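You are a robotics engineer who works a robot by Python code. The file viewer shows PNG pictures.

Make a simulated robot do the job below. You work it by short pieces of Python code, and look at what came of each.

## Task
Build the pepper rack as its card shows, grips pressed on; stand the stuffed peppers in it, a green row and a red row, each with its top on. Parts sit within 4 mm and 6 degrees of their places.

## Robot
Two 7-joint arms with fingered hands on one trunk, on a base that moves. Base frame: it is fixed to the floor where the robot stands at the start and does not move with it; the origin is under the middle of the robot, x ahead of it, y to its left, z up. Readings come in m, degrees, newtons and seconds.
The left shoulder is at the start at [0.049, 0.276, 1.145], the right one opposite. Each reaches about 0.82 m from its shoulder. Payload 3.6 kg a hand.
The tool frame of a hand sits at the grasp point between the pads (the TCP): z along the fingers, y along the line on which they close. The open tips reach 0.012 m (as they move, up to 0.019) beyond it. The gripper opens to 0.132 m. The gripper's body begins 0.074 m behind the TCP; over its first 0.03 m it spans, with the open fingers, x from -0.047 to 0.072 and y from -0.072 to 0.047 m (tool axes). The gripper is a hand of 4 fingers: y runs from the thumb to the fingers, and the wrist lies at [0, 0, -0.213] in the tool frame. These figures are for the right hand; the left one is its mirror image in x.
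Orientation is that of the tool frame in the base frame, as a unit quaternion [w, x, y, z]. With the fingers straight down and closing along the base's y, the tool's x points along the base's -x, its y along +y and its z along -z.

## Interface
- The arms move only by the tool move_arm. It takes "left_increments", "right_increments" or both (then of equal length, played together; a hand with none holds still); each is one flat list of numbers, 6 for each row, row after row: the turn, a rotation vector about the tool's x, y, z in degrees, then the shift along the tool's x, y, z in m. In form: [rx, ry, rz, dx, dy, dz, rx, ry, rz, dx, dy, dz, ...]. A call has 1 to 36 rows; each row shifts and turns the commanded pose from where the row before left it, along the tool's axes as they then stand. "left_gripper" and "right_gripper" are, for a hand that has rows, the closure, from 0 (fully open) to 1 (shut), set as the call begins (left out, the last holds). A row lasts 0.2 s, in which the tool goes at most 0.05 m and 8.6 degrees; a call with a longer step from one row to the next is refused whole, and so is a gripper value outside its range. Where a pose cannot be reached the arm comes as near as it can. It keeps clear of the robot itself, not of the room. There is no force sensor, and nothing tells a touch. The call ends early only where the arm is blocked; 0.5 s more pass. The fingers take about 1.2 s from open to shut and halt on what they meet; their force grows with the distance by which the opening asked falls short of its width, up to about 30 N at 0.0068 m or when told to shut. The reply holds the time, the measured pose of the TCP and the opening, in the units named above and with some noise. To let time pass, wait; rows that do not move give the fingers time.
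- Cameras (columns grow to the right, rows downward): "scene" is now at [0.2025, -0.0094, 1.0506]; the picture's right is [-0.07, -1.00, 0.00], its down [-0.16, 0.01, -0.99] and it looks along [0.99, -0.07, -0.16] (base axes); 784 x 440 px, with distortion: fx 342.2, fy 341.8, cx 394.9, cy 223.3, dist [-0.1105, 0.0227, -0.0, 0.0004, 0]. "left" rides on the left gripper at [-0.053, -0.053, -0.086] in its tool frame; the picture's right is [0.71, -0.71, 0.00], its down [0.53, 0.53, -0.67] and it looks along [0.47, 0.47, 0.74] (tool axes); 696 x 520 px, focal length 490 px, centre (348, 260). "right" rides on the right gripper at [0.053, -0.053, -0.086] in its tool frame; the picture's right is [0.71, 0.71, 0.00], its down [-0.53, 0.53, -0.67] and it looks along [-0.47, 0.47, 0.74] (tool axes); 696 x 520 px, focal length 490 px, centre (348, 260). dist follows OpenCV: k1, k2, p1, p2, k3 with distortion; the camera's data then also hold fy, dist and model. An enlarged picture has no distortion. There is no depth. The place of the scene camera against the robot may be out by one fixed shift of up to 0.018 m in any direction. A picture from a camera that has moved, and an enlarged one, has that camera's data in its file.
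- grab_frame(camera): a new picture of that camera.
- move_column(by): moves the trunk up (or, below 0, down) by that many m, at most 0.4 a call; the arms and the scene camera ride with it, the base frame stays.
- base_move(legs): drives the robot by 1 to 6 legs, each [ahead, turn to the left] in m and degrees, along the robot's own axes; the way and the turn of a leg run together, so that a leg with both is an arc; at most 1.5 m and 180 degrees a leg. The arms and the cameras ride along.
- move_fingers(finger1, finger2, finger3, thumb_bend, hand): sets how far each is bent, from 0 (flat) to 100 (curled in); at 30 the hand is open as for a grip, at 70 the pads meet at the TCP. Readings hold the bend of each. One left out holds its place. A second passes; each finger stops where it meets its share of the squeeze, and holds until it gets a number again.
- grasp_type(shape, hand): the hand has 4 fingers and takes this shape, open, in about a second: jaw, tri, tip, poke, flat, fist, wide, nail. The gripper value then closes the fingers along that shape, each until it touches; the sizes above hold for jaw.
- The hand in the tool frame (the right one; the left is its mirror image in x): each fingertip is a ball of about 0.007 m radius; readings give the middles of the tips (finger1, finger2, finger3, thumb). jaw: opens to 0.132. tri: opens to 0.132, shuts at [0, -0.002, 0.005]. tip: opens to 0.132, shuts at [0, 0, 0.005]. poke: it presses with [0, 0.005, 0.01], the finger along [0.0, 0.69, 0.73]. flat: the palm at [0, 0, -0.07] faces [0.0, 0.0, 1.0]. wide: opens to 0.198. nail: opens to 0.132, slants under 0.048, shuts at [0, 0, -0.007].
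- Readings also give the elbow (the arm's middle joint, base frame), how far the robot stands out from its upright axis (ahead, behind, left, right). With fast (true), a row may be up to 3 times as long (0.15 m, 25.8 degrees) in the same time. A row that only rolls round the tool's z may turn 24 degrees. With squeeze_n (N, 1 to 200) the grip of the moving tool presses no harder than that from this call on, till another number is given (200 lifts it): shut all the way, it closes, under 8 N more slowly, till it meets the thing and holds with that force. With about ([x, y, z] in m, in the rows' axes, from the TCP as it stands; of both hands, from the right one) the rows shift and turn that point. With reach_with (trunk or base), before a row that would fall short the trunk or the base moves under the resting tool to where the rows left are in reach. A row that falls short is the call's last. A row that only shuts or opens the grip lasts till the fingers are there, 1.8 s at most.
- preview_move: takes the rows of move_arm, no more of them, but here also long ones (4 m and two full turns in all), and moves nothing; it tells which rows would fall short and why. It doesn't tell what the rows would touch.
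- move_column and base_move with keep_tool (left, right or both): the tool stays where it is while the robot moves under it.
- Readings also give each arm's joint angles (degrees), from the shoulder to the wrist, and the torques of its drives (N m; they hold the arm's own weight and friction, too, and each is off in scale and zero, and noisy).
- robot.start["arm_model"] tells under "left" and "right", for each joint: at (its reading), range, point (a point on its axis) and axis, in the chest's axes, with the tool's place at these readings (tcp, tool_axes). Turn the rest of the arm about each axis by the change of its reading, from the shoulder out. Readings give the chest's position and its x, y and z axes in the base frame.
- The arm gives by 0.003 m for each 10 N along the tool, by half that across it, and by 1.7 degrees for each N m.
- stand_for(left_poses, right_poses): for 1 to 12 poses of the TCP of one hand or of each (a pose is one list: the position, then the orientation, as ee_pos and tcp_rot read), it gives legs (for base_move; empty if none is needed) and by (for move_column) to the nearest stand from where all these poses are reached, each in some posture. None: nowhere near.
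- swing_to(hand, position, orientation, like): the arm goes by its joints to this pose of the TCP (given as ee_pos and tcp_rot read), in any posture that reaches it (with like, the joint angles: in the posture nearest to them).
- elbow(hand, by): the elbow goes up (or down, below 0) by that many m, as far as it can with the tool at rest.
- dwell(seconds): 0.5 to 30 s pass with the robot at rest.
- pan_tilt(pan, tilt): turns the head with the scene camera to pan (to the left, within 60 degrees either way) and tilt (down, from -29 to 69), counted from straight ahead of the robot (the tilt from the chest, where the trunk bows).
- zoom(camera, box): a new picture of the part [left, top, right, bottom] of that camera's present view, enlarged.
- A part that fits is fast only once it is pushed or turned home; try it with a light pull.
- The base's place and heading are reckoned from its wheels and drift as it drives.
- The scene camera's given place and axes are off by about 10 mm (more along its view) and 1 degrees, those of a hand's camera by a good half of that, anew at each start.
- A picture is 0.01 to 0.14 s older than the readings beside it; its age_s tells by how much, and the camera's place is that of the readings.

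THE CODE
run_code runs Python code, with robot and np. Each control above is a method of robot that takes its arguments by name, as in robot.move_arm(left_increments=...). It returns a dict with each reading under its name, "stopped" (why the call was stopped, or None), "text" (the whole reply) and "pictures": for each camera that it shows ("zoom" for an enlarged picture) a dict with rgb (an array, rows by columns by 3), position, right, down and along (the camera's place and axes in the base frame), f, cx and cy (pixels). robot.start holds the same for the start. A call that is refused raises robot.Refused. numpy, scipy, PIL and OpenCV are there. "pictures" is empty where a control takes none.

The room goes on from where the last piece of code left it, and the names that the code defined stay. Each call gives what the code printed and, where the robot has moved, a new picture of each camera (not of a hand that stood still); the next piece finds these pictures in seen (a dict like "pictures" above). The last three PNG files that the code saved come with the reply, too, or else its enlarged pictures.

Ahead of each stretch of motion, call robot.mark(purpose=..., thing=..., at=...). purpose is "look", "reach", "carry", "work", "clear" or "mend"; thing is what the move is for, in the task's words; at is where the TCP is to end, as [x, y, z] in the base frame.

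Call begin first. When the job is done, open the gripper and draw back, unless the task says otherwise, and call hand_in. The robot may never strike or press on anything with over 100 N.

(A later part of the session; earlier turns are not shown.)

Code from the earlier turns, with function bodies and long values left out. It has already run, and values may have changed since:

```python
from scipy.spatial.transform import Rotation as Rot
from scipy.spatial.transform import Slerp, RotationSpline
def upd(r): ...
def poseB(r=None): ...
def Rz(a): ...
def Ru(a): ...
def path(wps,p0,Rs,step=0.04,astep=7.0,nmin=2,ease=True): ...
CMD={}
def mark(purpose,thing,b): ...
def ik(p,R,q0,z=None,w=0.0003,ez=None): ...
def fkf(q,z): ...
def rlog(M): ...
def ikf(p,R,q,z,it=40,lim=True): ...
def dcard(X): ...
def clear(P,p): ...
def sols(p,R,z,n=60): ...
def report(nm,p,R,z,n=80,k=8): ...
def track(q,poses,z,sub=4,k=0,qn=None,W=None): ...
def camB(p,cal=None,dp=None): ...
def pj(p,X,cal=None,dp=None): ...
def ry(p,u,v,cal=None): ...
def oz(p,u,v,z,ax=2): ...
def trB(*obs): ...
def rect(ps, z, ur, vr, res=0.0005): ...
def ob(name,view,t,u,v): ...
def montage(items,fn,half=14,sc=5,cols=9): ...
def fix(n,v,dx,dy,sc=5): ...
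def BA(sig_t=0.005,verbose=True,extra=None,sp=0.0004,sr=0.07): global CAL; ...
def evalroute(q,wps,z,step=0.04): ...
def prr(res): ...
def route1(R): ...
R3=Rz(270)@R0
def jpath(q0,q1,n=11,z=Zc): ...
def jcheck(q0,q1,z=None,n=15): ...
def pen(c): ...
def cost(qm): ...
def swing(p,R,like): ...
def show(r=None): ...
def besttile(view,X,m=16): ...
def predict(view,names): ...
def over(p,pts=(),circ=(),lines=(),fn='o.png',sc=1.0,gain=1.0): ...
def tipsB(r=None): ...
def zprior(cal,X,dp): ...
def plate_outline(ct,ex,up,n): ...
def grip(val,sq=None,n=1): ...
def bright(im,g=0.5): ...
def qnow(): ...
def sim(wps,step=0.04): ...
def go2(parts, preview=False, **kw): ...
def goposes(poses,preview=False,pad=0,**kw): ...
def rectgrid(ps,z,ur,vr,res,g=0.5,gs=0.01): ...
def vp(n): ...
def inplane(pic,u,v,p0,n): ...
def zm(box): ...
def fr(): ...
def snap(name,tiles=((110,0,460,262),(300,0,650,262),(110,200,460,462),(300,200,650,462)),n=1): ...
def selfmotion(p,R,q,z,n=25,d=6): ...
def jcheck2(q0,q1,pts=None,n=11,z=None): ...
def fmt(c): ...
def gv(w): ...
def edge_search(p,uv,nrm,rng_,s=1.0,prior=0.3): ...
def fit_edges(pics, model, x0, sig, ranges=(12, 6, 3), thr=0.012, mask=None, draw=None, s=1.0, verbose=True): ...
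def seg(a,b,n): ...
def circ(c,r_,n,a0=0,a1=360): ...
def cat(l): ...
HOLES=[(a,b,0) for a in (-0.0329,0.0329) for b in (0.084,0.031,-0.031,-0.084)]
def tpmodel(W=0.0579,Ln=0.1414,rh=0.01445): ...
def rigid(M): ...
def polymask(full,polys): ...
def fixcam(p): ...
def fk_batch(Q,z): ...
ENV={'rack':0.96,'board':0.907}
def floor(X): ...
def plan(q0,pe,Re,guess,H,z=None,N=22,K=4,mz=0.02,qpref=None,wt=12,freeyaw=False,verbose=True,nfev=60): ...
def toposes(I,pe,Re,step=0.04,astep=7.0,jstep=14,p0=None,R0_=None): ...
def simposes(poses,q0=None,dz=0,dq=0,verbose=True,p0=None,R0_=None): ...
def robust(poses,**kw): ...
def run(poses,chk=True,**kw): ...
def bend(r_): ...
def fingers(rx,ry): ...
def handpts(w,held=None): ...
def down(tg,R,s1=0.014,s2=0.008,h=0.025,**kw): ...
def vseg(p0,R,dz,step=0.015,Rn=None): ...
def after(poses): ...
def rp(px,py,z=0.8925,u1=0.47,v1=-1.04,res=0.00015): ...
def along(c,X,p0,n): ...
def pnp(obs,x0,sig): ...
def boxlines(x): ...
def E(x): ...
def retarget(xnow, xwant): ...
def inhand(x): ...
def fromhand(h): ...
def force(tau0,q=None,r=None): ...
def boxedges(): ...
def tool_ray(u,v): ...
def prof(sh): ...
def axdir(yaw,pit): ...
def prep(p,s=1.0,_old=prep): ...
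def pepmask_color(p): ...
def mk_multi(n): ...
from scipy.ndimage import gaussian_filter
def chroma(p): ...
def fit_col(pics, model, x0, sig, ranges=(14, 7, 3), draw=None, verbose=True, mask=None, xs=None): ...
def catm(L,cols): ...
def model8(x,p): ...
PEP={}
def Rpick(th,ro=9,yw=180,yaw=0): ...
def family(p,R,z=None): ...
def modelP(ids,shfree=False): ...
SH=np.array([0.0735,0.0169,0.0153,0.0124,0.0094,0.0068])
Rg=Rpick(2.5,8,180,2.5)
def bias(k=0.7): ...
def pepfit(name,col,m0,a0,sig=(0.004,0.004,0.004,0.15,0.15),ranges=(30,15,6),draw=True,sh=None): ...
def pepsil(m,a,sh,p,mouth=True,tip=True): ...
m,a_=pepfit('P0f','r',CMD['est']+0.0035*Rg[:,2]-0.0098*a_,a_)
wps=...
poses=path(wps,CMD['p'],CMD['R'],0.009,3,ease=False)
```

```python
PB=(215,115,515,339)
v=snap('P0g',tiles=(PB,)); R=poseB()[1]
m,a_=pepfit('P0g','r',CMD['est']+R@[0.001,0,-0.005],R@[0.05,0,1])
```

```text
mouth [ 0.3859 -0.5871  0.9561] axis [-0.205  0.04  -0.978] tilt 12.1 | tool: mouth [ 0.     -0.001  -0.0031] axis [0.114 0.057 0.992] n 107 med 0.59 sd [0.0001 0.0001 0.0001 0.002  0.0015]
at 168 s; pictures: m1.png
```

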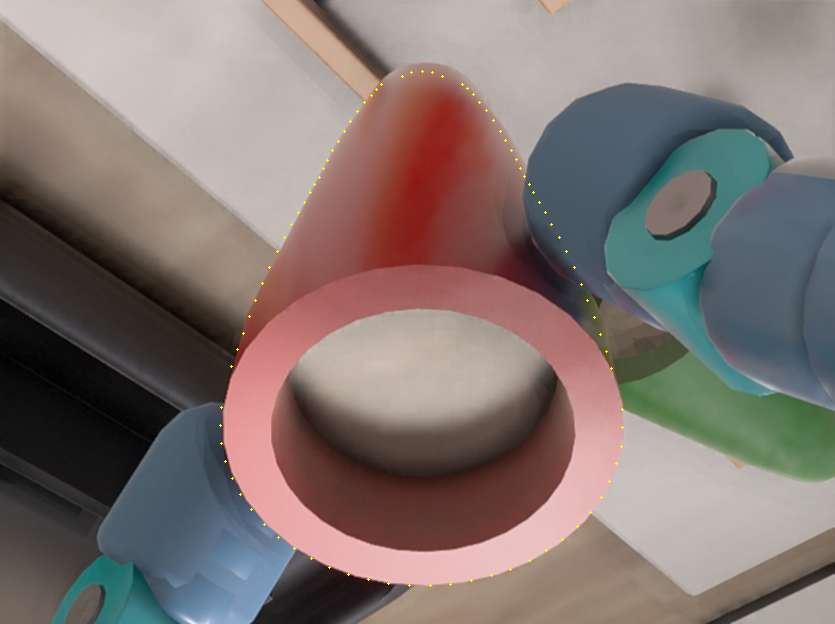

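```python
PLATE=np.array([0.351,-0.359,0.9345,3.4])
def hole(k): return PLATE[:3]+Rz(PLATE[3])@np.array(HOLES[k])
def Hpep(): return np.array([(0,0,0.072),(0,0.035,0.012),(0,-0.035,0.012),(0.083,0,0.012),(-0.105,0,-0.005),(-0.083,-0.083,-0.1)],float)
print([hole(k).round(4) for k in range(8)])
p1=np.array([0.405,-0.584,0.985]); R1=Rpick(12,0,180,10)
ps1=path([(p1,R1)],CMD['p'],CMD['R'],0.012,3,ease=False); d=simposes(ps1)
Re=Rz(-90+3.4)@R3; pe=hole(4)+[0,0,0.10]
I=plan(d['q'],pe,Re,[[-10,135,-110,115,60,45,-120],[-30,110,-115,105,82,55,-90]],Hpep(),mz=0.012)
print(np.c_[I['p'],I['Q']][::2].round(3))
```

```text
[array([ 0.3132, -0.2771,  0.9345]), array([ 0.3163, -0.33  ,  0.9345]), array([ 0.32  , -0.3919,  0.9345]), array([ 0.3231, -0.4448,  0.9345]), array([ 0.3789, -0.2732,  0.9345]), array([ 0.382 , -0.3261,  0.9345]), array([ 0.3857, -0.388 ,  0.9345]), array([ 0.3888, -0.4409,  0.9345])]
  sim n 4 [ -15.  125.  -99.  108.   36.   39. -126.] mar 22 dq 7 err 0.0 clr [0.106 0.106 0.044]
plan end [ -44.   84. -132.   75.   88.   84.  -89.] {'hor': 0.294, 'zc': 0.001, 'card': 0.089, 'hcard': 0.216, 'wall': 0.076, 'shelf': 0.04, 'mar': 13.854, 'tilt': 12.01, 'sv': 0.081, 'len': 0.338, 'err': 0.0, 'cost': 6.274}
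[[   0.405   -0.584    0.985  -15.368  125.449  -99.273  107.674   35.599   38.797 -125.799]
 [   0.409   -0.564    1.002  -16.582  126.073 -103.834  107.333   42.089   42.858 -120.536]
 [   0.413   -0.544    1.018  -17.804  126.335 -108.469  106.951   48.105   46.972 -115.692]
 [   0.414   -0.521    1.034  -19.059  125.829 -113.239  106.414   53.249   51.214 -111.569]
 [   0.413   -0.495    1.046  -20.497  123.848 -118.102  105.032   57.681   55.804 -107.597]
 [   0.411   -0.462    1.052  -22.326  119.63  -122.952  101.957   61.817   60.99  -102.904]
 [   0.407   -0.427    1.054  -24.778  113.695 -127.362   97.754   66.203   66.501  -98.013]
 [   0.402   -0.393    1.054  -28.097  107.523 -130.674   94.039   71.461   71.668  -94.487]
 [   0.396   -0.361    1.056  -32.157  101.773 -132.563   91.04    77.331   76.028  -92.725]
 [   0.391   -0.33     1.055  -36.36    95.997 -133.146   87.152   82.408   79.398  -91.58 ]
 [   0.387   -0.301    1.047  -40.3     89.881 -132.681   81.426   85.885   81.805  -90.206]
 [   0.379   -0.273    1.034  -44.075   83.564 -131.676   74.664   88.46    83.701  -88.656]]
at 168 s; pictures: none, as the robot has not moved
```

```python
PLACED={}   # hole index -> top height
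def floor(X):
    Rp=Rz(PLATE[3])[:2,:2]; L=(X[...,:2]-PLATE[:2])@Rp
    def box(c,h): return np.hypot(np.maximum(0,np.abs(L[...,0]-c[0])-h[0]),np.maximum(0,np.abs(L[...,1]-c[1])-h[1]))
    f=np.maximum(ENV['board'],0.936-1.2*box((0,0),(0.068,0.152)))
    for c in (0.128,-0.128): f=np.maximum(f,0.960-1.2*box((0,c),(0.038,0.019)))
    f=np.maximum(f,0.961-1.2*np.maximum(0,np.hypot(L[...,0],L[...,1])-0.02))
    for k,t in PLACED.items(): f=np.maximum(f,t-1.2*np.maximum(0,np.hypot(L[...,0]-HOLES[k][0],L[...,1]-HOLES[k][1])-0.027))
    return f
pe=hole(4)+[0,0,0.088]
I=plan(d['q'],pe,Re,[[-20,124,-118,105,58,56,-107],[-44,84,-132,75,88,84,-89]],Hpep(),mz=0.018)
print(np.c_[I['p'],I['Q']][::2].round(3))
ps2=toposes(I,pe,Re,step=0.035,p0=p1,R0_=R1); robust(ps1+ps2)
def minclr(poses,H): return np.array([float(((p+H@R.T)[:,2]-floor(p+H@R.T)).min()) for p,R in poses]).round(3)
print(minclr(ps1+ps2,Hpep())); goposes(ps1+ps2,preview=True);
```

```text
plan end [ -45.   84. -128.   74.   87.   81.  -89.] {'hor': 0.352, 'zc': 0.008, 'card': 0.089, 'hcard': 0.216, 'wall': 0.071, 'shelf': 0.04, 'mar': 17.417, 'tilt': 12.01, 'sv': 0.08, 'len': 0.329, 'err': 0.0, 'cost': 5.822}
[[   0.405   -0.584    0.985  -15.368  125.449  -99.273  107.674   35.599   38.797 -125.799]
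 [   0.414   -0.56     0.999  -16.929  126.222 -102.882  107.609   41.705   39.982 -119.476]
 [   0.42    -0.535    1.013  -18.359  126.485 -106.516  107.404   47.431   41.307 -113.755]
 [   0.423   -0.51     1.023  -19.566  125.755 -110.211  106.893   52.462   42.972 -109.135]
 [   0.422   -0.484    1.029  -20.731  123.728 -114.105  105.729   56.939   45.618 -105.347]
 [   0.417   -0.456    1.032  -22.157  120.208 -118.347  103.511   61.207   50.015 -101.769]
 [   0.411   -0.427    1.034  -24.175  115.35  -122.608  100.315   65.553   55.93   -97.674]
 [   0.404   -0.396    1.036  -27.121  109.573 -126.199   96.571   70.211   62.355  -92.292]
 [   0.397   -0.365    1.036  -31.022  103.254 -128.612   92.349   75.093   68.456  -86.535]
 [   0.392   -0.333    1.034  -35.504   96.701 -129.583   87.24    79.69    73.646  -83.494]
 [   0.387   -0.303    1.029  -40.244   90.128 -129.149   81.085   83.709   77.695  -84.804]
 [   0.379   -0.273    1.023  -45.101   83.558 -127.969   74.365   87.404   81.121  -88.531]]
  sim n 20 [ -44.   83. -129.   74.   88.   82.  -89.] mar 16 dq 7 err 0.0 clr [0.086 0.106 0.04 ]
  sim n 20 [ -43.   82. -132.   74.   89.   82.  -89.] mar 13 dq 7 err 0.0 clr [0.087 0.106 0.036]
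  sim n 20 [ -46.   84. -126.   75.   87.   81.  -89.] mar 19 dq 7 err 0.0 clr [0.084 0.106 0.044]
[-0.018 -0.01  -0.001  0.008  0.011  0.017  0.024  0.028  0.022  0.018  0.019  0.022  0.025  0.026  0.028  0.028  0.028  0.025  0.018  0.014]
20 every row is in reach
at 168 s; pictures: scene
```

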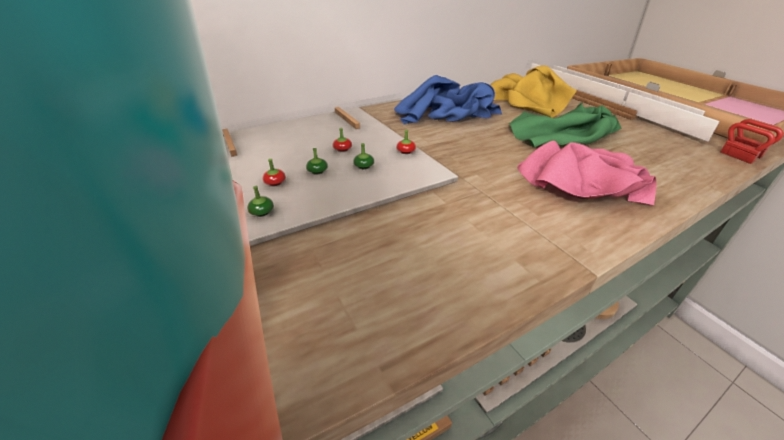

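```python
mark('carry','red pepper',hole(4)+[0,0,0.024])
goposes(ps1); run(ps2,squeeze_n=8)
v=snap('Q0',tiles=(PB,(130,0,480,262),(300,0,650,262)))
```

```text
t 168.9 stopped None | tcp [ 0.4068 -0.5829  0.9866] rot vs R3 [ -17.96   -1.84 -169.26] open 0.0886 fingers
  q [-15.4, 126.1, -100.0, 107.1, 35.4, 40.4, -126.0] elbow [ 0.3412 -0.7016  1.4334] chest [-0.2119 -0.6858  1.2713] bend [0.0, 61.0, 28.0, 61.0]
  tips [[-0.0983, 0.0, -0.0131], [-0.0006, 0.0223, 0.0055], [0.0753, -0.0001, 0.0035], [0.0006, -0.0222, 0.0045]] tau [-0.93, 11.05, -2.28, -2.48, 0.08, 0.01, -0.01]
  err [0.0018 0.0011 0.0016] [-0.22  0.1  -0.14]
t 172.6 stopped None | tcp [ 0.3801 -0.2716  1.0264] rot vs R3 [  0.12  -0.02 -86.41] open 0.0903 fingers
  q [-47.8, 84.0, -125.2, 73.3, 86.2, 81.3, -87.8] elbow [ 0.3572 -0.5605  1.2837] chest [-0.2103 -0.6835  1.2736] bend [0.0, 60.0, 28.0, 61.0]
  tips [[-0.1018, 0.0002, -0.0141], [-0.0006, 0.0223, 0.0055], [0.0753, -0.0001, 0.0035], [-0.0004, -0.0206, 0.0055]] tau [-9.13, 9.46, -5.19, -0.26, 0.05, -0.23, 0.03]
  err [0.0012 0.0016 0.0039] [ 0.07 -0.09  0.19]
at 173 s; pictures: scene, left, 388_zoom.png, 389_zoom.png, 390_zoom.png
```

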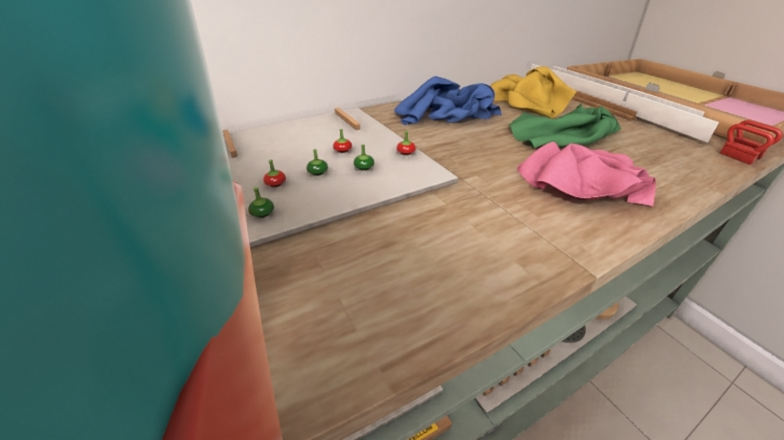

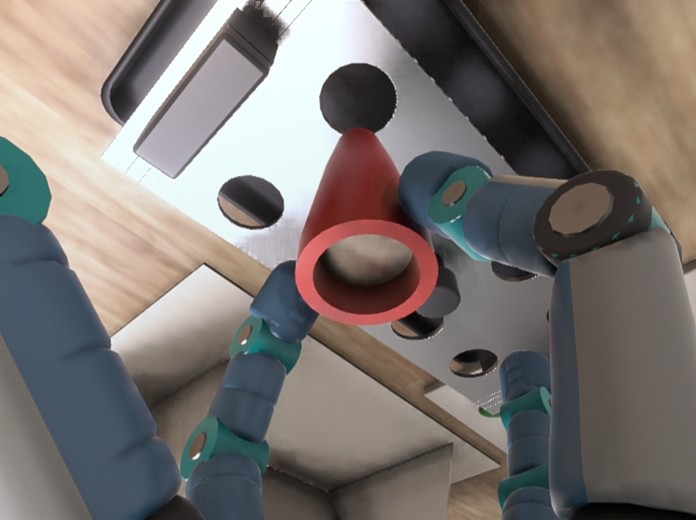

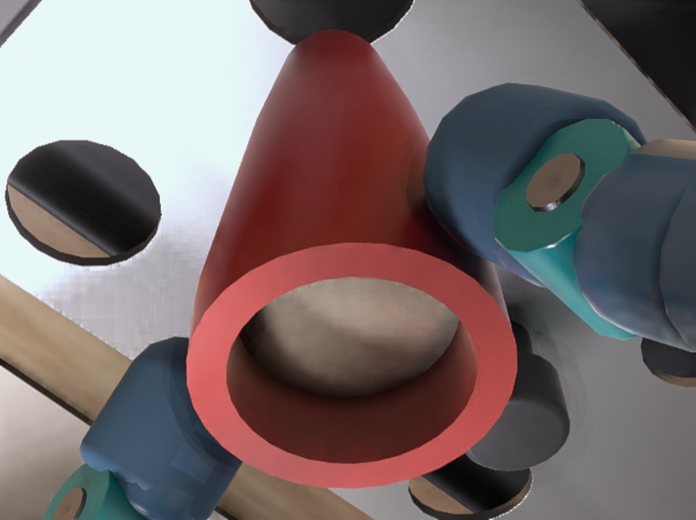

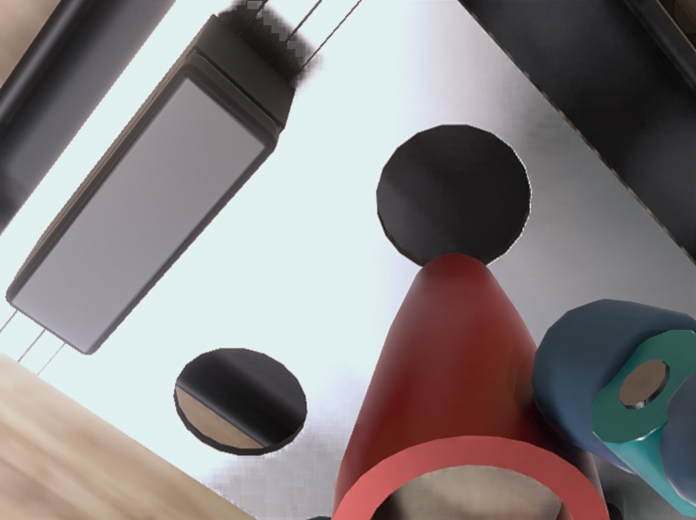

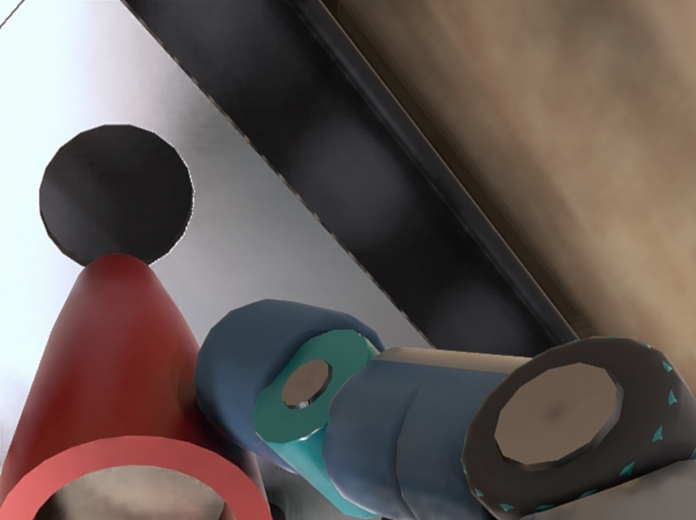

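```python
def ring(c,a,r,n=36):
    a=a/np.linalg.norm(a); e1=np.cross(a,[0.3,1,0.1]); e1/=np.linalg.norm(e1); e2=np.cross(a,e1); t=np.linspace(0,2*np.pi,n,endpoint=False)[:,None]
    e=np.cos(t)*e1+np.sin(t)*e2; X=c+r*e; return X,X+0.001*np.cross(a,e)
def notblue(p,P,uv,rad=5):
    im=p['rgb'].astype(float); 
    if '_bl' not in p:
        from scipy.ndimage import maximum_filter
        g=gaussian_filter(im,(1,1,0)); b=((g[...,2]>g[...,0]*1.22+5)|(g[...,1]>g[...,0]*1.5+10)&(g[...,2]>g[...,0]*1.5+10)); p['_bl']=maximum_filter(b,size=int(3+p['f']/250))
    h,w=p['_bl'].shape; return ~p['_bl'][np.clip(uv[:,1].round().astype(int),0,h-1),np.clip(uv[:,0].round().astype(int),0,w-1)]
RI=0.0128
def pepfit2(pics,m0,a0,shfree=False,body=True,draw='m1.png',ranges=(10,5,2.5),sig=None,verbose=True):
    a0=np.array(a0,float); a0/=np.linalg.norm(a0); e1=np.cross(a0,[0.3,1,0.1]); e1/=np.linalg.norm(e1); e2=np.cross(a0,e1)
    def ax(x): a_=a0+x[3]*e1+x[4]*e2; return a_/np.linalg.norm(a_)
    def model(x,p):
        sh=np.r_[x[6],SH[1],x[7:11]] if shfree else SH; ri=x[5] if shfree else RI; a_=ax(x)
        L=[ring(x[:3],a_,sh[1],48),ring(x[:3],a_,ri,40)]
        if body: P,T,N=pepsil(x[:3],a_,sh,p,mouth=False); L.append((P,T))
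        return np.vstack([l[0] for l in L]),np.vstack([l[1] for l in L])
    x0=np.r_[m0,0,0]; sg=np.r_[0.003,0.003,0.003,0.1,0.1] if sig is None else np.array(sig)
    if shfree: x0=np.r_[x0,RI,SH[0],SH[2:]]; sg=np.r_[sg,0.001,0.002,[0.0007]*4]
    x,sd,e=fit_edges(pics,model,x0,sg,ranges=ranges,mask=notblue,draw=(pics[0],draw,1.3) if draw else None,verbose=False)
    m,a_=x[:3],ax(x); R=poseB()[1]; t=CMD['est']
    if verbose: print('mouth',m,'axis',a_.round(3),'tilt',np.degrees(np.arccos(-a_[2])).round(1),'| tool: mouth',(R.T@(m-t)),'axis',(R.T@a_).round(3),'n',len(e),'med',np.median(np.abs(e)).round(2),x[5:])
    return m,a_,x
def holefit(pics,ks,zsig=0.001,draw='m2.png',rfree=False,ranges=(14,7,3)):
    def model(x,p):
        L=[ring(np.r_[x[:3]]+Rz(x[3])@np.array(HOLES[k]),np.array([0,0,1.]),x[4],36) for k in ks]
        return np.vstack([l[0] for l in L]),np.vstack([l[1] for l in L])
    def mk(p,P,uv):
        ch=chroma(p); h,w=p['rgb'].shape[:2]; i,j=np.clip(uv[:,1].round().astype(int),0,h-1),np.clip(uv[:,0].round().astype(int),0,w-1)
        return notblue(p,P,uv)&(ch['r'][1][i,j]<0.06)&(ch['g'][1][i,j]<0.06)
    x,sd,e=fit_edges(pics,model,np.r_[PLATE,0.0145],np.r_[0.004,0.004,zsig,0.5,0.0005 if rfree else 1e-5],ranges=ranges,mask=mk,draw=(pics[0],draw,1.3) if draw else None)
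    return x
R=poseB()[1]; pics=vp('Q0')
m,a_=pepfit([pics[0],pics[1]],'r',CMD['est']+R@[0.0,0,-0.003],R@[0.0,0.05,1],draw=False)
m,a_,x=pepfit2([pics[1],pics[2]],m,a_,shfree=True)
xh=holefit([pics[2],pics[1],pics[3]],[0,4],rfree=True)
```

```text
mouth [ 0.3801 -0.273   1.03  ] axis [-0.026 -0.022 -0.999] tilt 2.0 | tool: mouth [ 0.0012  0.0006 -0.0038] axis [0.021 0.029 0.999] n 135 med 0.49 sd [0.0001 0.0001 0.0001 0.0012 0.0019]
mouth [ 0.3798 -0.2734  1.0296] axis [-0.026 -0.019 -0.999] tilt 1.8 | tool: mouth [ 0.0016  0.0008 -0.0034] axis [0.018 0.029 0.999] n 204 med 0.25 [0.0128 0.0739 0.0154 0.0126 0.0093 0.0068]
fit [ 0.3532 -0.3584  0.9362  3.6423  0.0146] sd [0.0001 0.0001 0.0002 0.0525 0.    ] n 143 inl 143 med 0.24
at 173 s; pictures: m1.png, m2.png
```

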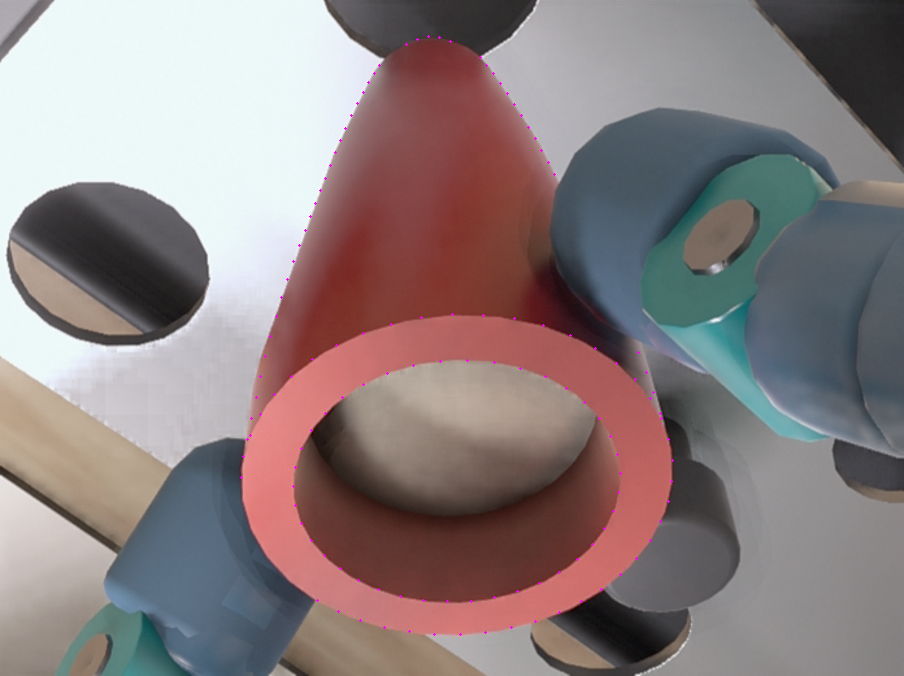

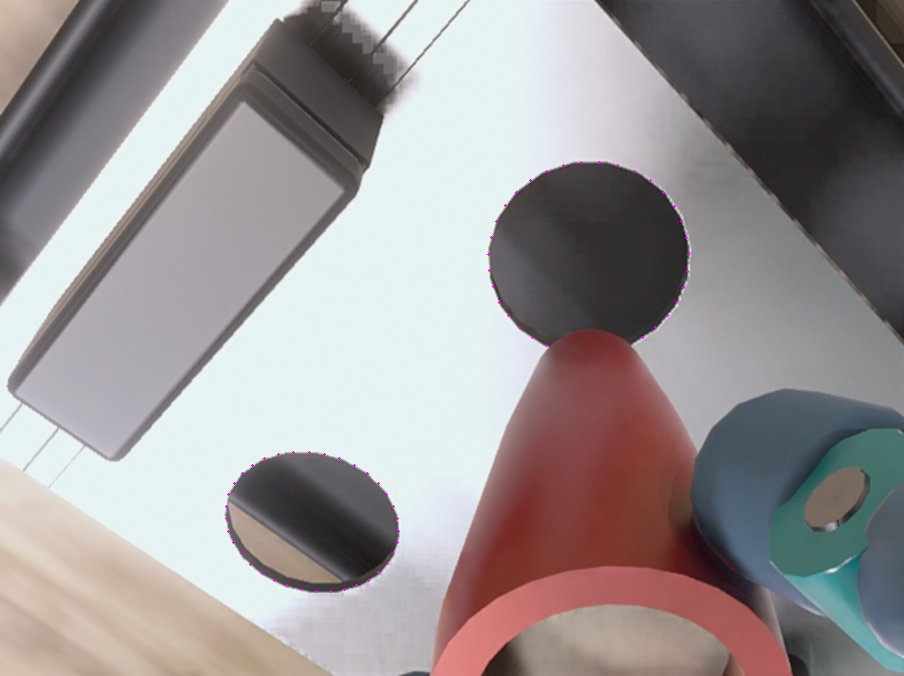

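```python
SH=np.array([0.0739,0.0169,0.0154,0.0126,0.0093,0.0068])
def align(a_,b_):
    c=np.cross(a_,b_); n=np.linalg.norm(c); return np.eye(3) if n<1e-9 else Rot.from_rotvec(c/n*np.arctan2(n,a_@b_)).as_matrix()
def aim(m,a_,tg,k=1.0):
    # commanded pose that brings the seen point m to tg and the seen axis a_ to plumb (from the present pose)
    A=align(a_,np.array([0,0,-1.])); t=CMD['est']; p=np.array(tg)-A@(m-t)
    return p-k*(t-CMD['p']), A@CMD['R']
PLATE=np.array([0.3528,-0.3587,0.9355,3.6]); hk=hole(4); print(hk)
pt,Rt=aim(m,a_,hk+[0,0,0.0235+0.013],0.5); print(pt)
go2([([(np.r_[pt[:2],CMD['p'][2]-0.012],Rt)],0.012,3),([(pt+[0,0,0.008],Rt)],0.013,3),([(pt,Rt)],0.008,3)])
v=snap('Q0b',tiles=(PB,(60,60,410,322)))
```

```text
[ 0.3804 -0.2728  0.9355]
[ 0.3803 -0.2718  0.9668]
t 174.5 stopped None | tcp [ 0.3816 -0.2691  0.9678] rot vs R3 [  2.11  -0.42 -86.56] open 0.0903 fingers
  q [-44.3, 80.4, -122.1, 71.8, 89.1, 73.2, -88.5] elbow [ 0.3532 -0.5491  1.2579] chest [-0.2103 -0.6835  1.2735] bend [0.0, 60.0, 28.0, 61.0]
  tips [[-0.1018, 0.0002, -0.0141], [-0.0006, 0.0223, 0.0055], [0.0753, -0.0001, 0.0035], [-0.0004, -0.0206, 0.0055]] tau [-10.16, 10.01, -5.03, -1.09, 0.2, -0.14, 0.1]
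  err [0.0013 0.0026 0.001 ] [ 0.06 -0.09  0.03]
at 174 s; pictures: scene, left, 394_zoom.png, 395_zoom.png
```

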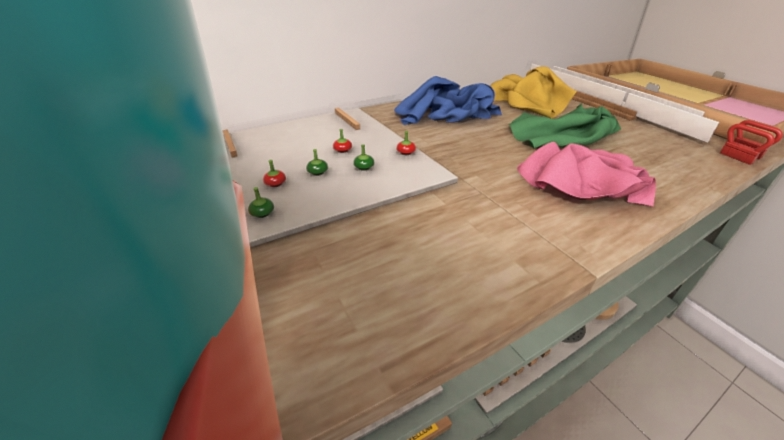

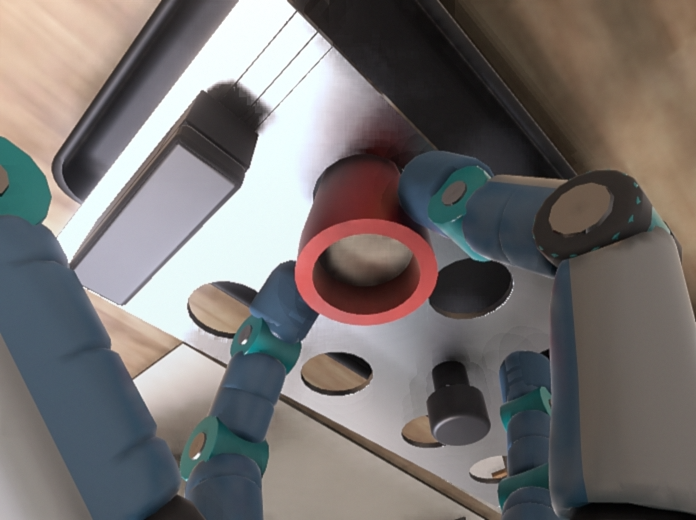

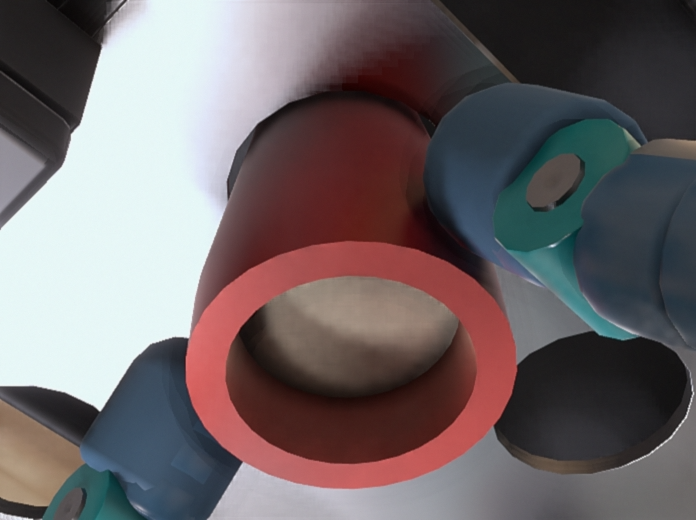

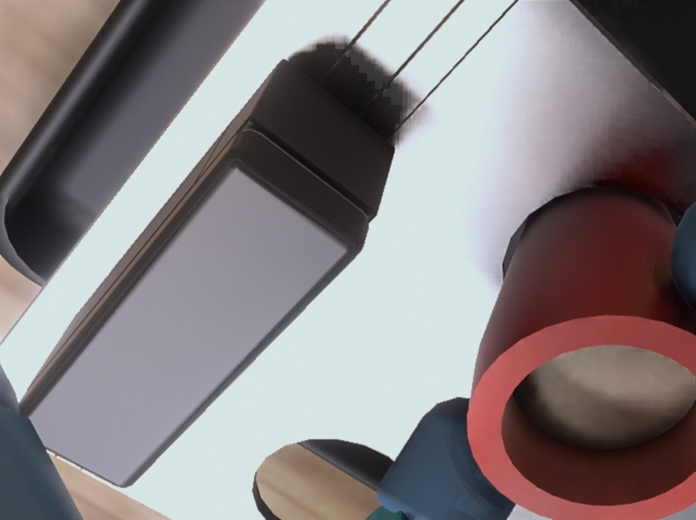

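```python
v=snap('Q0b',tiles=(PB,(170,180,530,450))); pics=vp('Q0b'); R=poseB()[1]
m,a_,x=pepfit2([pics[1]],CMD['est']+R@[0.0016,0.0008,-0.0034],R@[0.018,0.029,1],body=False,draw=None)
xh=holefit([pics[2],pics[1],pics[0]],[0,1,4,5])
hk=xh[:3]+Rz(xh[3])@np.array(HOLES[4]); print('hole',hk,'pepper at plate',m+a_*(m[2]-hk[2])/-a_[2],'height',m[2]-hk[2],CMD['est']-CMD['p'])
```

```text
mouth [ 0.3817 -0.2712  0.9705] axis [ 0.002 -0.008 -1.   ] tilt 0.5 | tool: mouth [ 0.0014  0.0005 -0.003 ] axis [0.026 0.027 0.999] n 81 med 0.27 []
fit [ 0.3536 -0.3582  0.9351  3.5632  0.0145] sd [0.0001 0.0001 0.0001 0.0358 0.    ] n 229 inl 221 med 0.43
hole [ 0.3812 -0.2723  0.9351] pepper at plate [ 0.3818 -0.2715  0.9351] height 0.0353489906583514 [0.0019 0.002  0.0007]
at 174 s; pictures: m2.png
```

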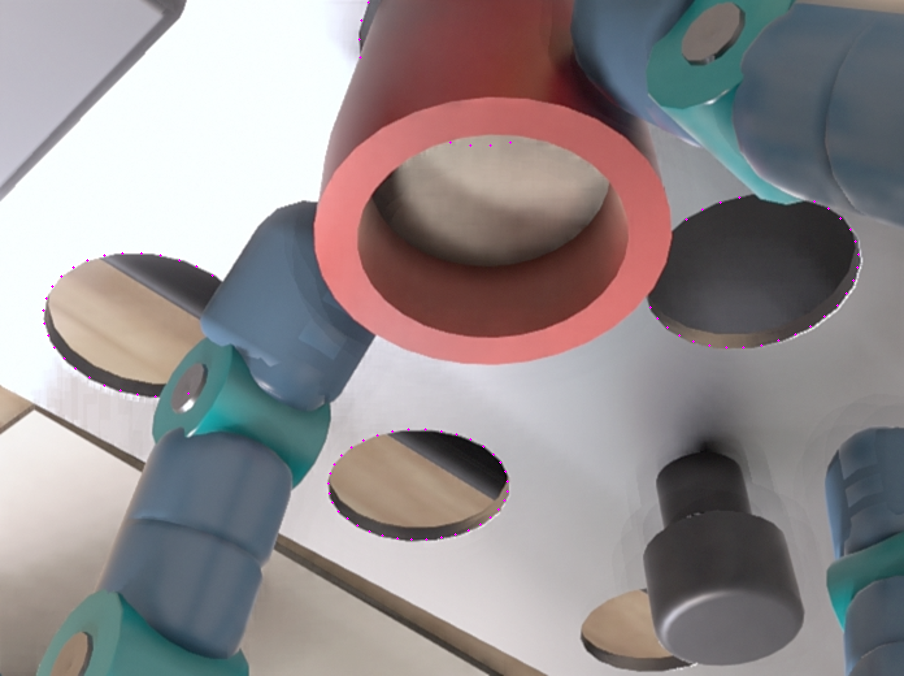

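```python
PLATE=np.array([0.3533,-0.3584,0.9352,3.58])
pt=CMD['p']+[-0.0006,-0.0008,-0.0088]
go2([([(pt,CMD['R'])],0.0035,3)])
v=snap('Q0c',tiles=(PB,)); R=poseB()[1]
m,a_,x=pepfit2([vp('Q0c')[1]],CMD['est']+R@[0.0016,0.0008,-0.0034],R@[0.018,0.029,1],body=False,draw=None)
r=upd(robot.move_fingers(finger1=0,finger3=0,finger2=bend(0.0262),thumb_bend=bend(0.028),hand='left')); show()
v=snap('Q0d',tiles=(PB,(170,180,530,450)))
```

```text
t 175.6 stopped None | tcp [ 0.3802 -0.2707  0.9607] rot vs R3 [  2.11  -0.42 -86.56] open 0.0903 fingers
  q [-43.6, 80.1, -121.7, 72.0, 89.2, 72.0, -88.8] elbow [ 0.3543 -0.5514  1.2565] chest [-0.2104 -0.6834  1.2735] bend [0.0, 60.0, 28.0, 61.0]
  tips [[-0.1018, 0.0002, -0.0141], [-0.0006, 0.0223, 0.0055], [0.0753, -0.0001, 0.0035], [-0.0004, -0.0206, 0.0055]] tau [-8.88, 9.65, -5.26, -0.95, 0.19, -0.17, 0.08]
  err [0.0005 0.0019 0.0027] [ 0.06 -0.09  0.03]
mouth [ 0.3793 -0.2718  0.9628] axis [-0.    -0.005 -1.   ] tilt 0.3 | tool: mouth [ 0.0014  0.0006 -0.0029] axis [0.023 0.029 0.999] n 82 med 0.28 []
t 176.9 stopped None | tcp [ 0.3802 -0.2707  0.9608] rot vs R3 [  2.11  -0.42 -86.56] open 0.0926 fingers
  q [-43.7, 80.1, -121.7, 72.0, 89.2, 72.1, -88.8] elbow [ 0.3543 -0.5514  1.2565] chest [-0.2104 -0.6835  1.2735] bend [0.0, 58.0, 11.0, 57.0]
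  tips [[-0.102, 0.0008, -0.0151], [-0.0003, 0.0275, 0.0059], [0.0913, 0.0001, -0.0045], [0.0003, -0.0277, 0.0055]] tau [-9.44, 10.17, -5.31, -0.71, 0.13, -0.13, 0.07]
at 177 s; pictures: scene, left, 402_zoom.png, 405_zoom.png, 406_zoom.png
```

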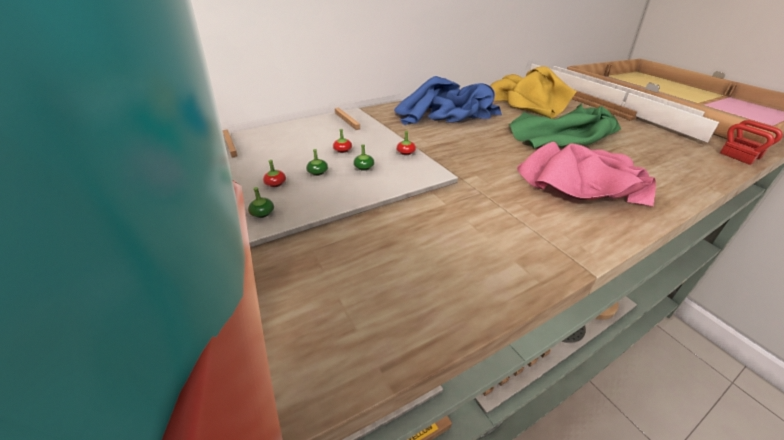

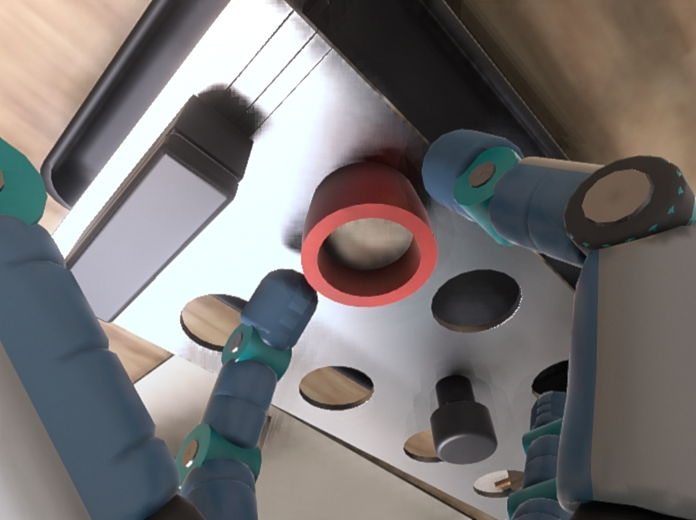

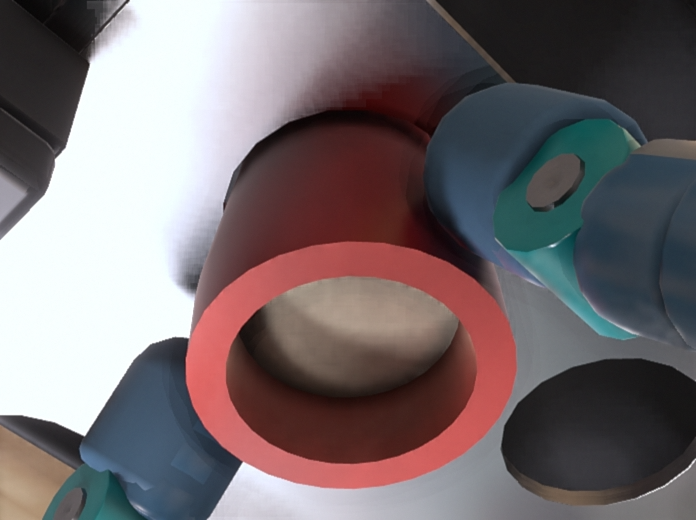

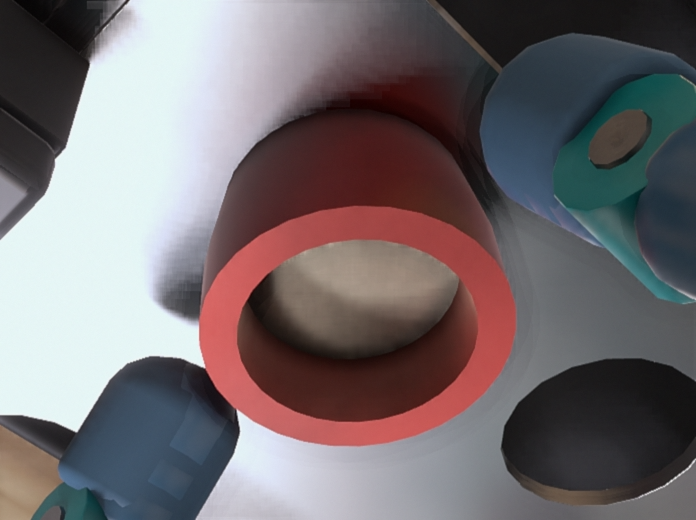

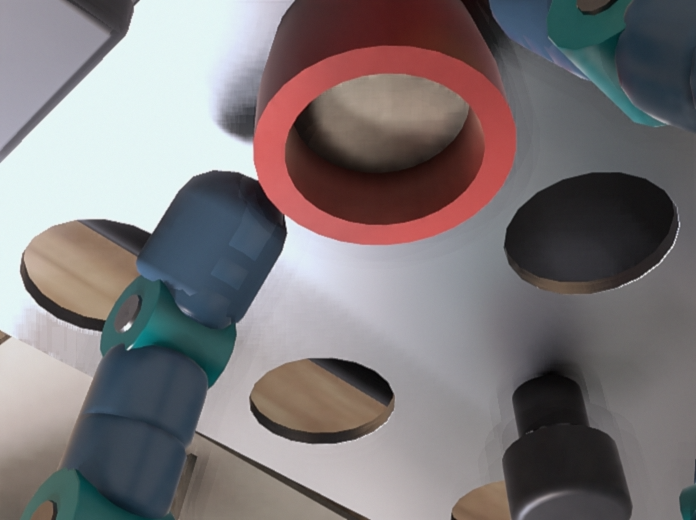

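```python
pics=vp('Q0d'); xh=holefit([pics[2],pics[1],pics[0]],[0,1,5],draw=None); hk=xh[:3]+Rz(xh[3])@np.array(HOLES[4])
m,a_,x=pepfit2([pics[1],pics[2]],hk+[0,0,0.021],[0,0,-1],body=False,ranges=(25,12,5,2.5))
print('hole',hk,'at plate',m+a_*(m[2]-hk[2])/-a_[2],'height',m[2]-hk[2])
```

```text
fit [ 0.3527 -0.3569  0.936   3.6088  0.0145] sd [0.0001 0.0001 0.0001 0.0377 0.    ] n 220 inl 216 med 0.37
mouth [ 0.3799 -0.2724  0.9566] axis [-0.003  0.026 -1.   ] tilt 1.5 | tool: mouth [0.0022 0.0001 0.0034] axis [-0.008  0.03   1.   ] n 176 med 0.17 []
hole [ 0.3803 -0.271   0.936 ] at plate [ 0.3799 -0.2719  0.936 ] height 0.020640420689517325
at 177 s; pictures: m1.png
```

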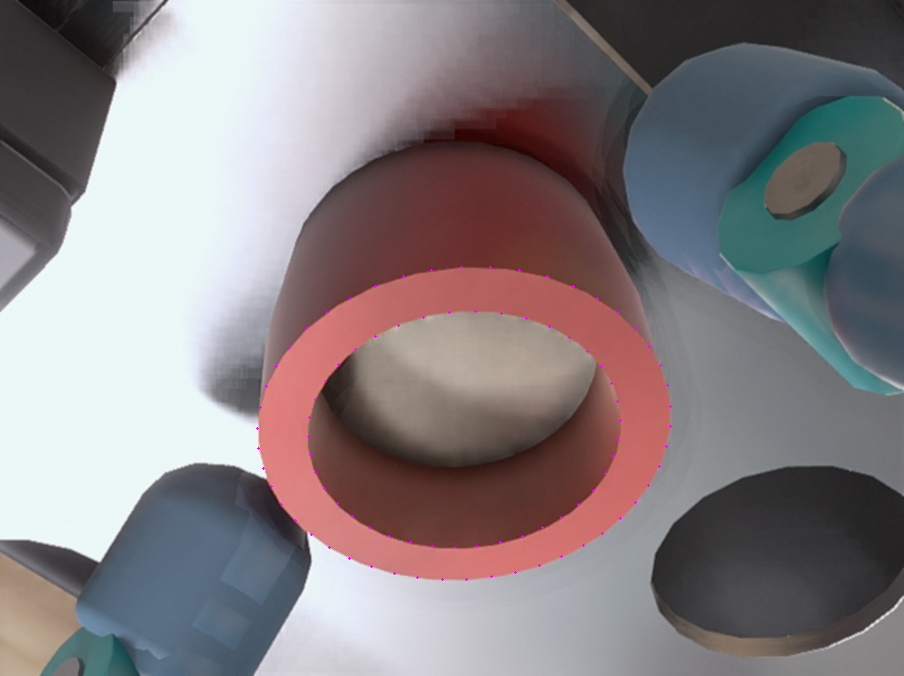

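```python
PLACED[4]=0.958
def Hemp(): return np.array([(0,0.036,0.014),(0,-0.036,0.014),(0.105,0,-0.007),(-0.105,0,-0.007),(-0.083,-0.083,-0.085)],float)
def grasp_pose(i,th,yw,ro=8,yaw=0.5,s=0.010):
    Rg=Rpick(th,ro,yw,yaw); pin=PEP[i]+s*axdir(yaw,9.2)+[0,0,0.0005]; return pin-0.005*Rg[:,2],Rg
def liftposes(pg,Rg,yw,du=(-0.006,-0.012,-0.008),th=12,yaw=0,top=0.085):
    R1=Rpick(th,0,yw,yaw); sl=Slerp([0,1],Rot.from_matrix([Rg,R1]))
    w=[(pg+[du[0],0,0.022],sl(0.15).as_matrix()),(pg+[du[1],0,0.05],sl(0.7).as_matrix()),(pg+[du[2],0.003,top],R1)]
    return path(w,pg,Rg,0.0125,3,ease=False)
def trial(i,k,yw,th,gout,gback,ylift=0,thl=12,yr=-86.4,top=0.085,du=(-0.006,-0.012,-0.008),rise=0.028,ro=8,qpref=None):
    pg,Rg=grasp_pose(i,th,yw,ro); hov=pg-0.042*Rg[:,2]
    ps0=path([(CMD['p']+[0,0,rise],CMD['R'])],CMD['p'],CMD['R'],0.014,5,nmin=1,ease=False); q=after(ps0)
    I=plan(q,hov,Rg,gout,Hemp(),mz=0.018,qpref=qpref); ps1=toposes(I,hov,Rg,step=0.04,p0=ps0[-1][0],R0_=ps0[-1][1])
    ps2=path([(pg,Rg)],hov,Rg,0.01,4,ease=False); ps3=liftposes(pg,Rg,yw,du,thl,ylift,top)
    ok=robust(ps0+ps1+ps2+ps3); d=simposes(ps0+ps1+ps2+ps3,verbose=False); print(' at grasp',d['Q'][len(ps0+ps1+ps2)].round(0),'ok',ok,'clr',minclr(ps0+ps1,Hemp()))
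    Re=Rz(yr)@R3; pe=hole(k)+[0,0,0.088]
    I2=plan(d['q'],pe,Re,gback,Hpep2(),mz=0.018); ps4=toposes(I2,pe,Re,step=0.035,p0=ps3[-1][0],R0_=ps3[-1][1])
    ok2=robust(ps0+ps1+ps2+ps3+ps4); print(' ok',ok2,'clr',minclr(ps4,Hpep2())); print(np.c_[I2['p'],I2['Q'].round(0)][::3].round(3))
    return dict(out=ps0+ps1,pg=pg,Rg=Rg,I=I,I2=I2,lift=ps3,back=ps4)
def Hpep2(): return np.array([(0,0,0.072),(0,0.035,0.012),(0,-0.035,0.012),(0.1,0,0.005),(-0.1,0,0.005),(-0.083,-0.083,-0.085)],float)
T=trial(4,0,0,12,[[-30,110,-115,105,70,50,-40],[-10,115,-110,115,60,35,15]],[[-20,130,-110,115,60,50,-30],[-44,90,-132,85,88,80,-89]],ylift=-5)
```

```text
plan end [ -18.  117. -101.  119.   65.   35.   11.] {'hor': 0.221, 'zc': -0.0, 'card': 0.086, 'hcard': 0.086, 'wall': 0.162, 'shelf': 0.057, 'mar': 15.119, 'tilt': 14.398, 'sv': 0.066, 'len': 0.342, 'err': 0.0, 'cost': 7.213}
  sim n 35 [-21. 128. -95. 129.  56.  25.  16.] mar 15 dq 8 err 0.0001 clr [0.081 0.178 0.037]
  sim n 35 [-16. 128. -98. 128.  54.  23.  17.] mar 16 dq 8 err 0.0001 clr [0.082 0.178 0.034]
  sim n 35 [-25. 129. -92. 129.  58.  26.  15.] mar 15 dq 8 err 0.0001 clr [0.08  0.178 0.041]
 at grasp [ -15.  110. -100.  116.   72.   31.    5.] ok True clr [ 0.006  0.015  0.025  0.023  0.02   0.021  0.026  0.018  0.024  0.033  0.018  0.018  0.021  0.019  0.019  0.018  0.029  0.019  0.024  0.018  0.01
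  0.003 -0.   ]
plan end [ -44.   84. -129.   87.   90.   82. -101.] {'hor': 0.25, 'zc': -0.004, 'card': 0.088, 'hcard': 0.07, 'wall': 0.191, 'shelf': 0.037, 'mar': 15.881, 'tilt': 12.772, 'sv': 0.055, 'len': 0.323, 'err': 0.0, 'cost': 7.693}
  sim n 52 [ -44.   83. -131.   87.   90.   82. -101.] mar 14 dq 13 err 0.0001 clr [0.081 0.178 0.037]
  sim n 52 [ -41.   82. -135.   87.   92.   84. -101.] mar 10 dq 14 err 0.0001 clr [0.082 0.178 0.034]
  sim n 52 [ -46.   84. -127.   87.   89.   81. -101.] mar 15 dq 13 err 0.0001 clr [0.08  0.178 0.041]
 ok True clr [0.002 0.018 0.017 0.018 0.019 0.021 0.022 0.023 0.023 0.024 0.024 0.024 0.023 0.021 0.019 0.016 0.015]
[[   0.309   -0.585    0.974  -21.     128.     -95.     129.      56.      25.      16.   ]
 [   0.299   -0.543    0.995  -23.     126.    -106.     127.      60.      37.      12.   ]
 [   0.296   -0.503    1.015  -24.     123.    -116.     125.      66.      46.      -0.   ]
 [   0.298   -0.46     1.026  -25.     119.    -123.     123.      74.      52.     -20.   ]
 [   0.303   -0.416    1.03   -28.     111.    -128.     118.      79.      60.     -39.   ]
 [   0.307   -0.373    1.032  -32.     102.    -131.     110.      82.      69.     -57.   ]
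 [   0.311   -0.331    1.032  -38.      94.    -131.     101.      85.      76.     -76.   ]
 [   0.315   -0.29     1.026  -43.      86.    -130.      91.      89.      81.     -95.   ]]
at 177 s; pictures: none, as the robot has not moved
```

```python
mark('reach','green pepper',T['pg'])
run(T['out'],squeeze_n=20); print(tipsB())
v=snap('P4',tiles=((200,20,550,282),(330,0,680,262)))
```

```text
t 182.0 stopped None | tcp [ 0.3274 -0.5806  0.9318] rot vs R3 [-7.82 11.98  1.68] open 0.089 fingers
  q [-22.2, 117.3, -97.4, 118.3, 64.2, 36.4, 12.6] elbow [ 0.3612 -0.6892  1.3957] chest [-0.2105 -0.6838  1.2736] bend [0.0, 58.0, 5.0, 57.0]
  tips [[-0.0988, 0.0004, -0.0119], [-0.0003, 0.0275, 0.0059], [0.0972, 0.0, -0.0098], [0.0003, -0.0277, 0.0055]] tau [-1.16, 10.14, -2.76, -0.51, 0.1, -0.08, 0.01]
  err [0.0014 0.0013 0.0024] [0.23 0.06 0.32]
[[ 0.2332 -0.5808  0.964 ]
 [ 0.3271 -0.6086  0.9298]
 [ 0.4244 -0.5778  0.921 ]
 [ 0.3253 -0.5539  0.9228]]
at 182 s; pictures: scene, left, 411_zoom.png, 412_zoom.png
```

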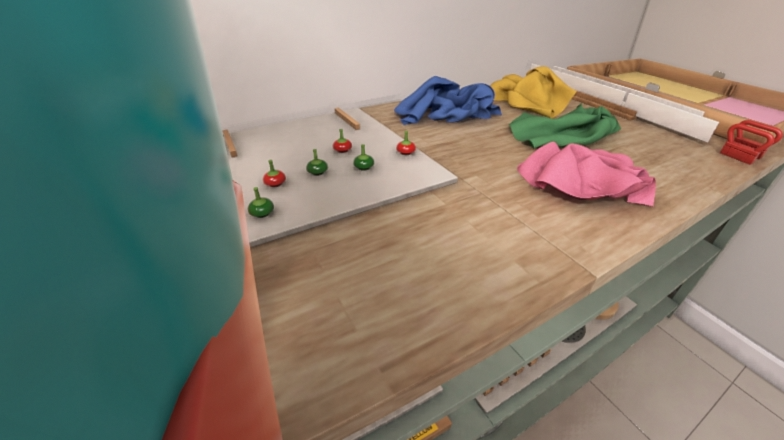

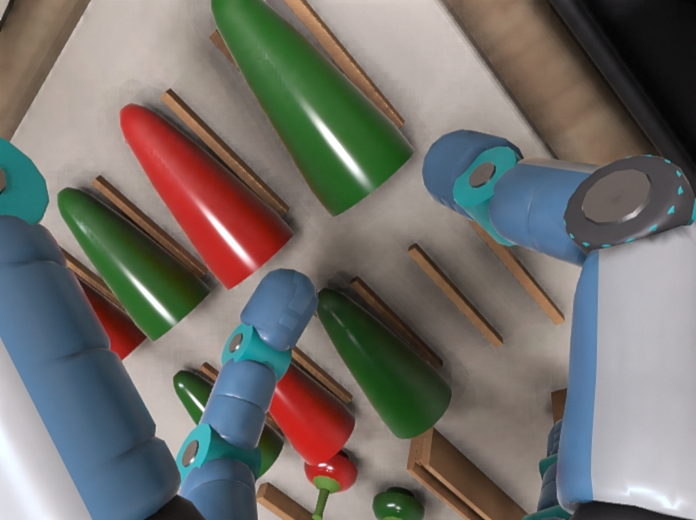

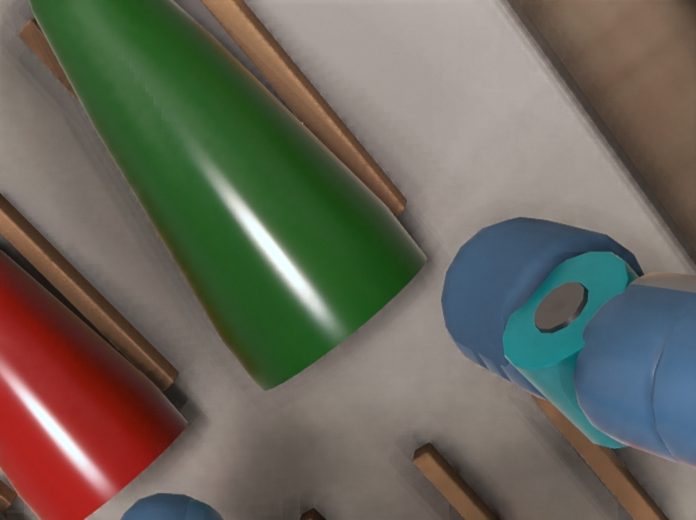

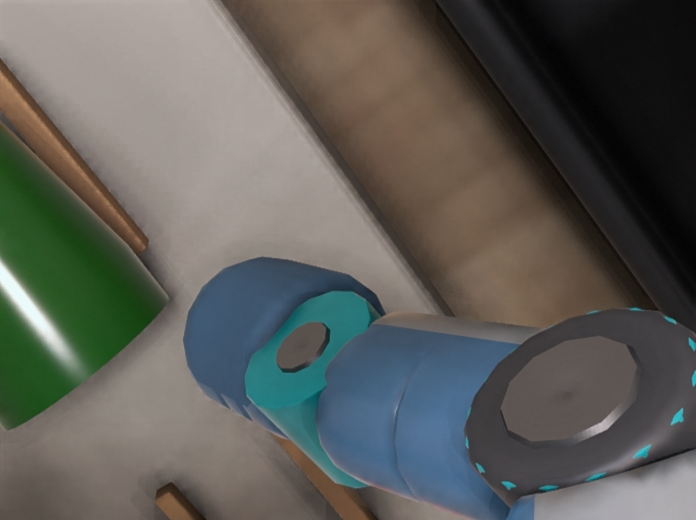

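```python
v=snap('P4',tiles=((130,0,480,262),(30,90,380,352),(180,240,530,502)))
ids=[4,5,6,1,2]
for i in (2,3,5,6,7): PEP[i]=PEP[i]+[-0.002,-0.002,0]
x0=np.r_[np.concatenate([np.r_[PEP[i][:2],0] for i in ids]),0.885,9.2]; sig=np.r_[[0.005,0.005,3]*5,0.0005,0.7]
x,sd,e=fit_col(vp('P4')[1:],modelP(ids),x0,sig,ranges=(30,15,6),draw=[(vp('P4')[0],'m1.png',1.6)])
```

```text
fit [ 0.3276 -0.5894  1.0316  0.328  -0.6499  0.1324  0.3283 -0.7094  0.4758  0.4314 -0.6491  0.6352  0.4321 -0.7104  1.2661  0.8826  8.2543] 
 sd [0.0001 0.0001 0.1462 0.0001 0.0002 0.1775 0.0001 0.0003 0.2925 0.0002 0.0002 0.2193 0.0002 0.0004 0.6426 0.0002 0.156 ] n 512 inl 412 med 0.47
at 182 s; pictures: m1.png
```

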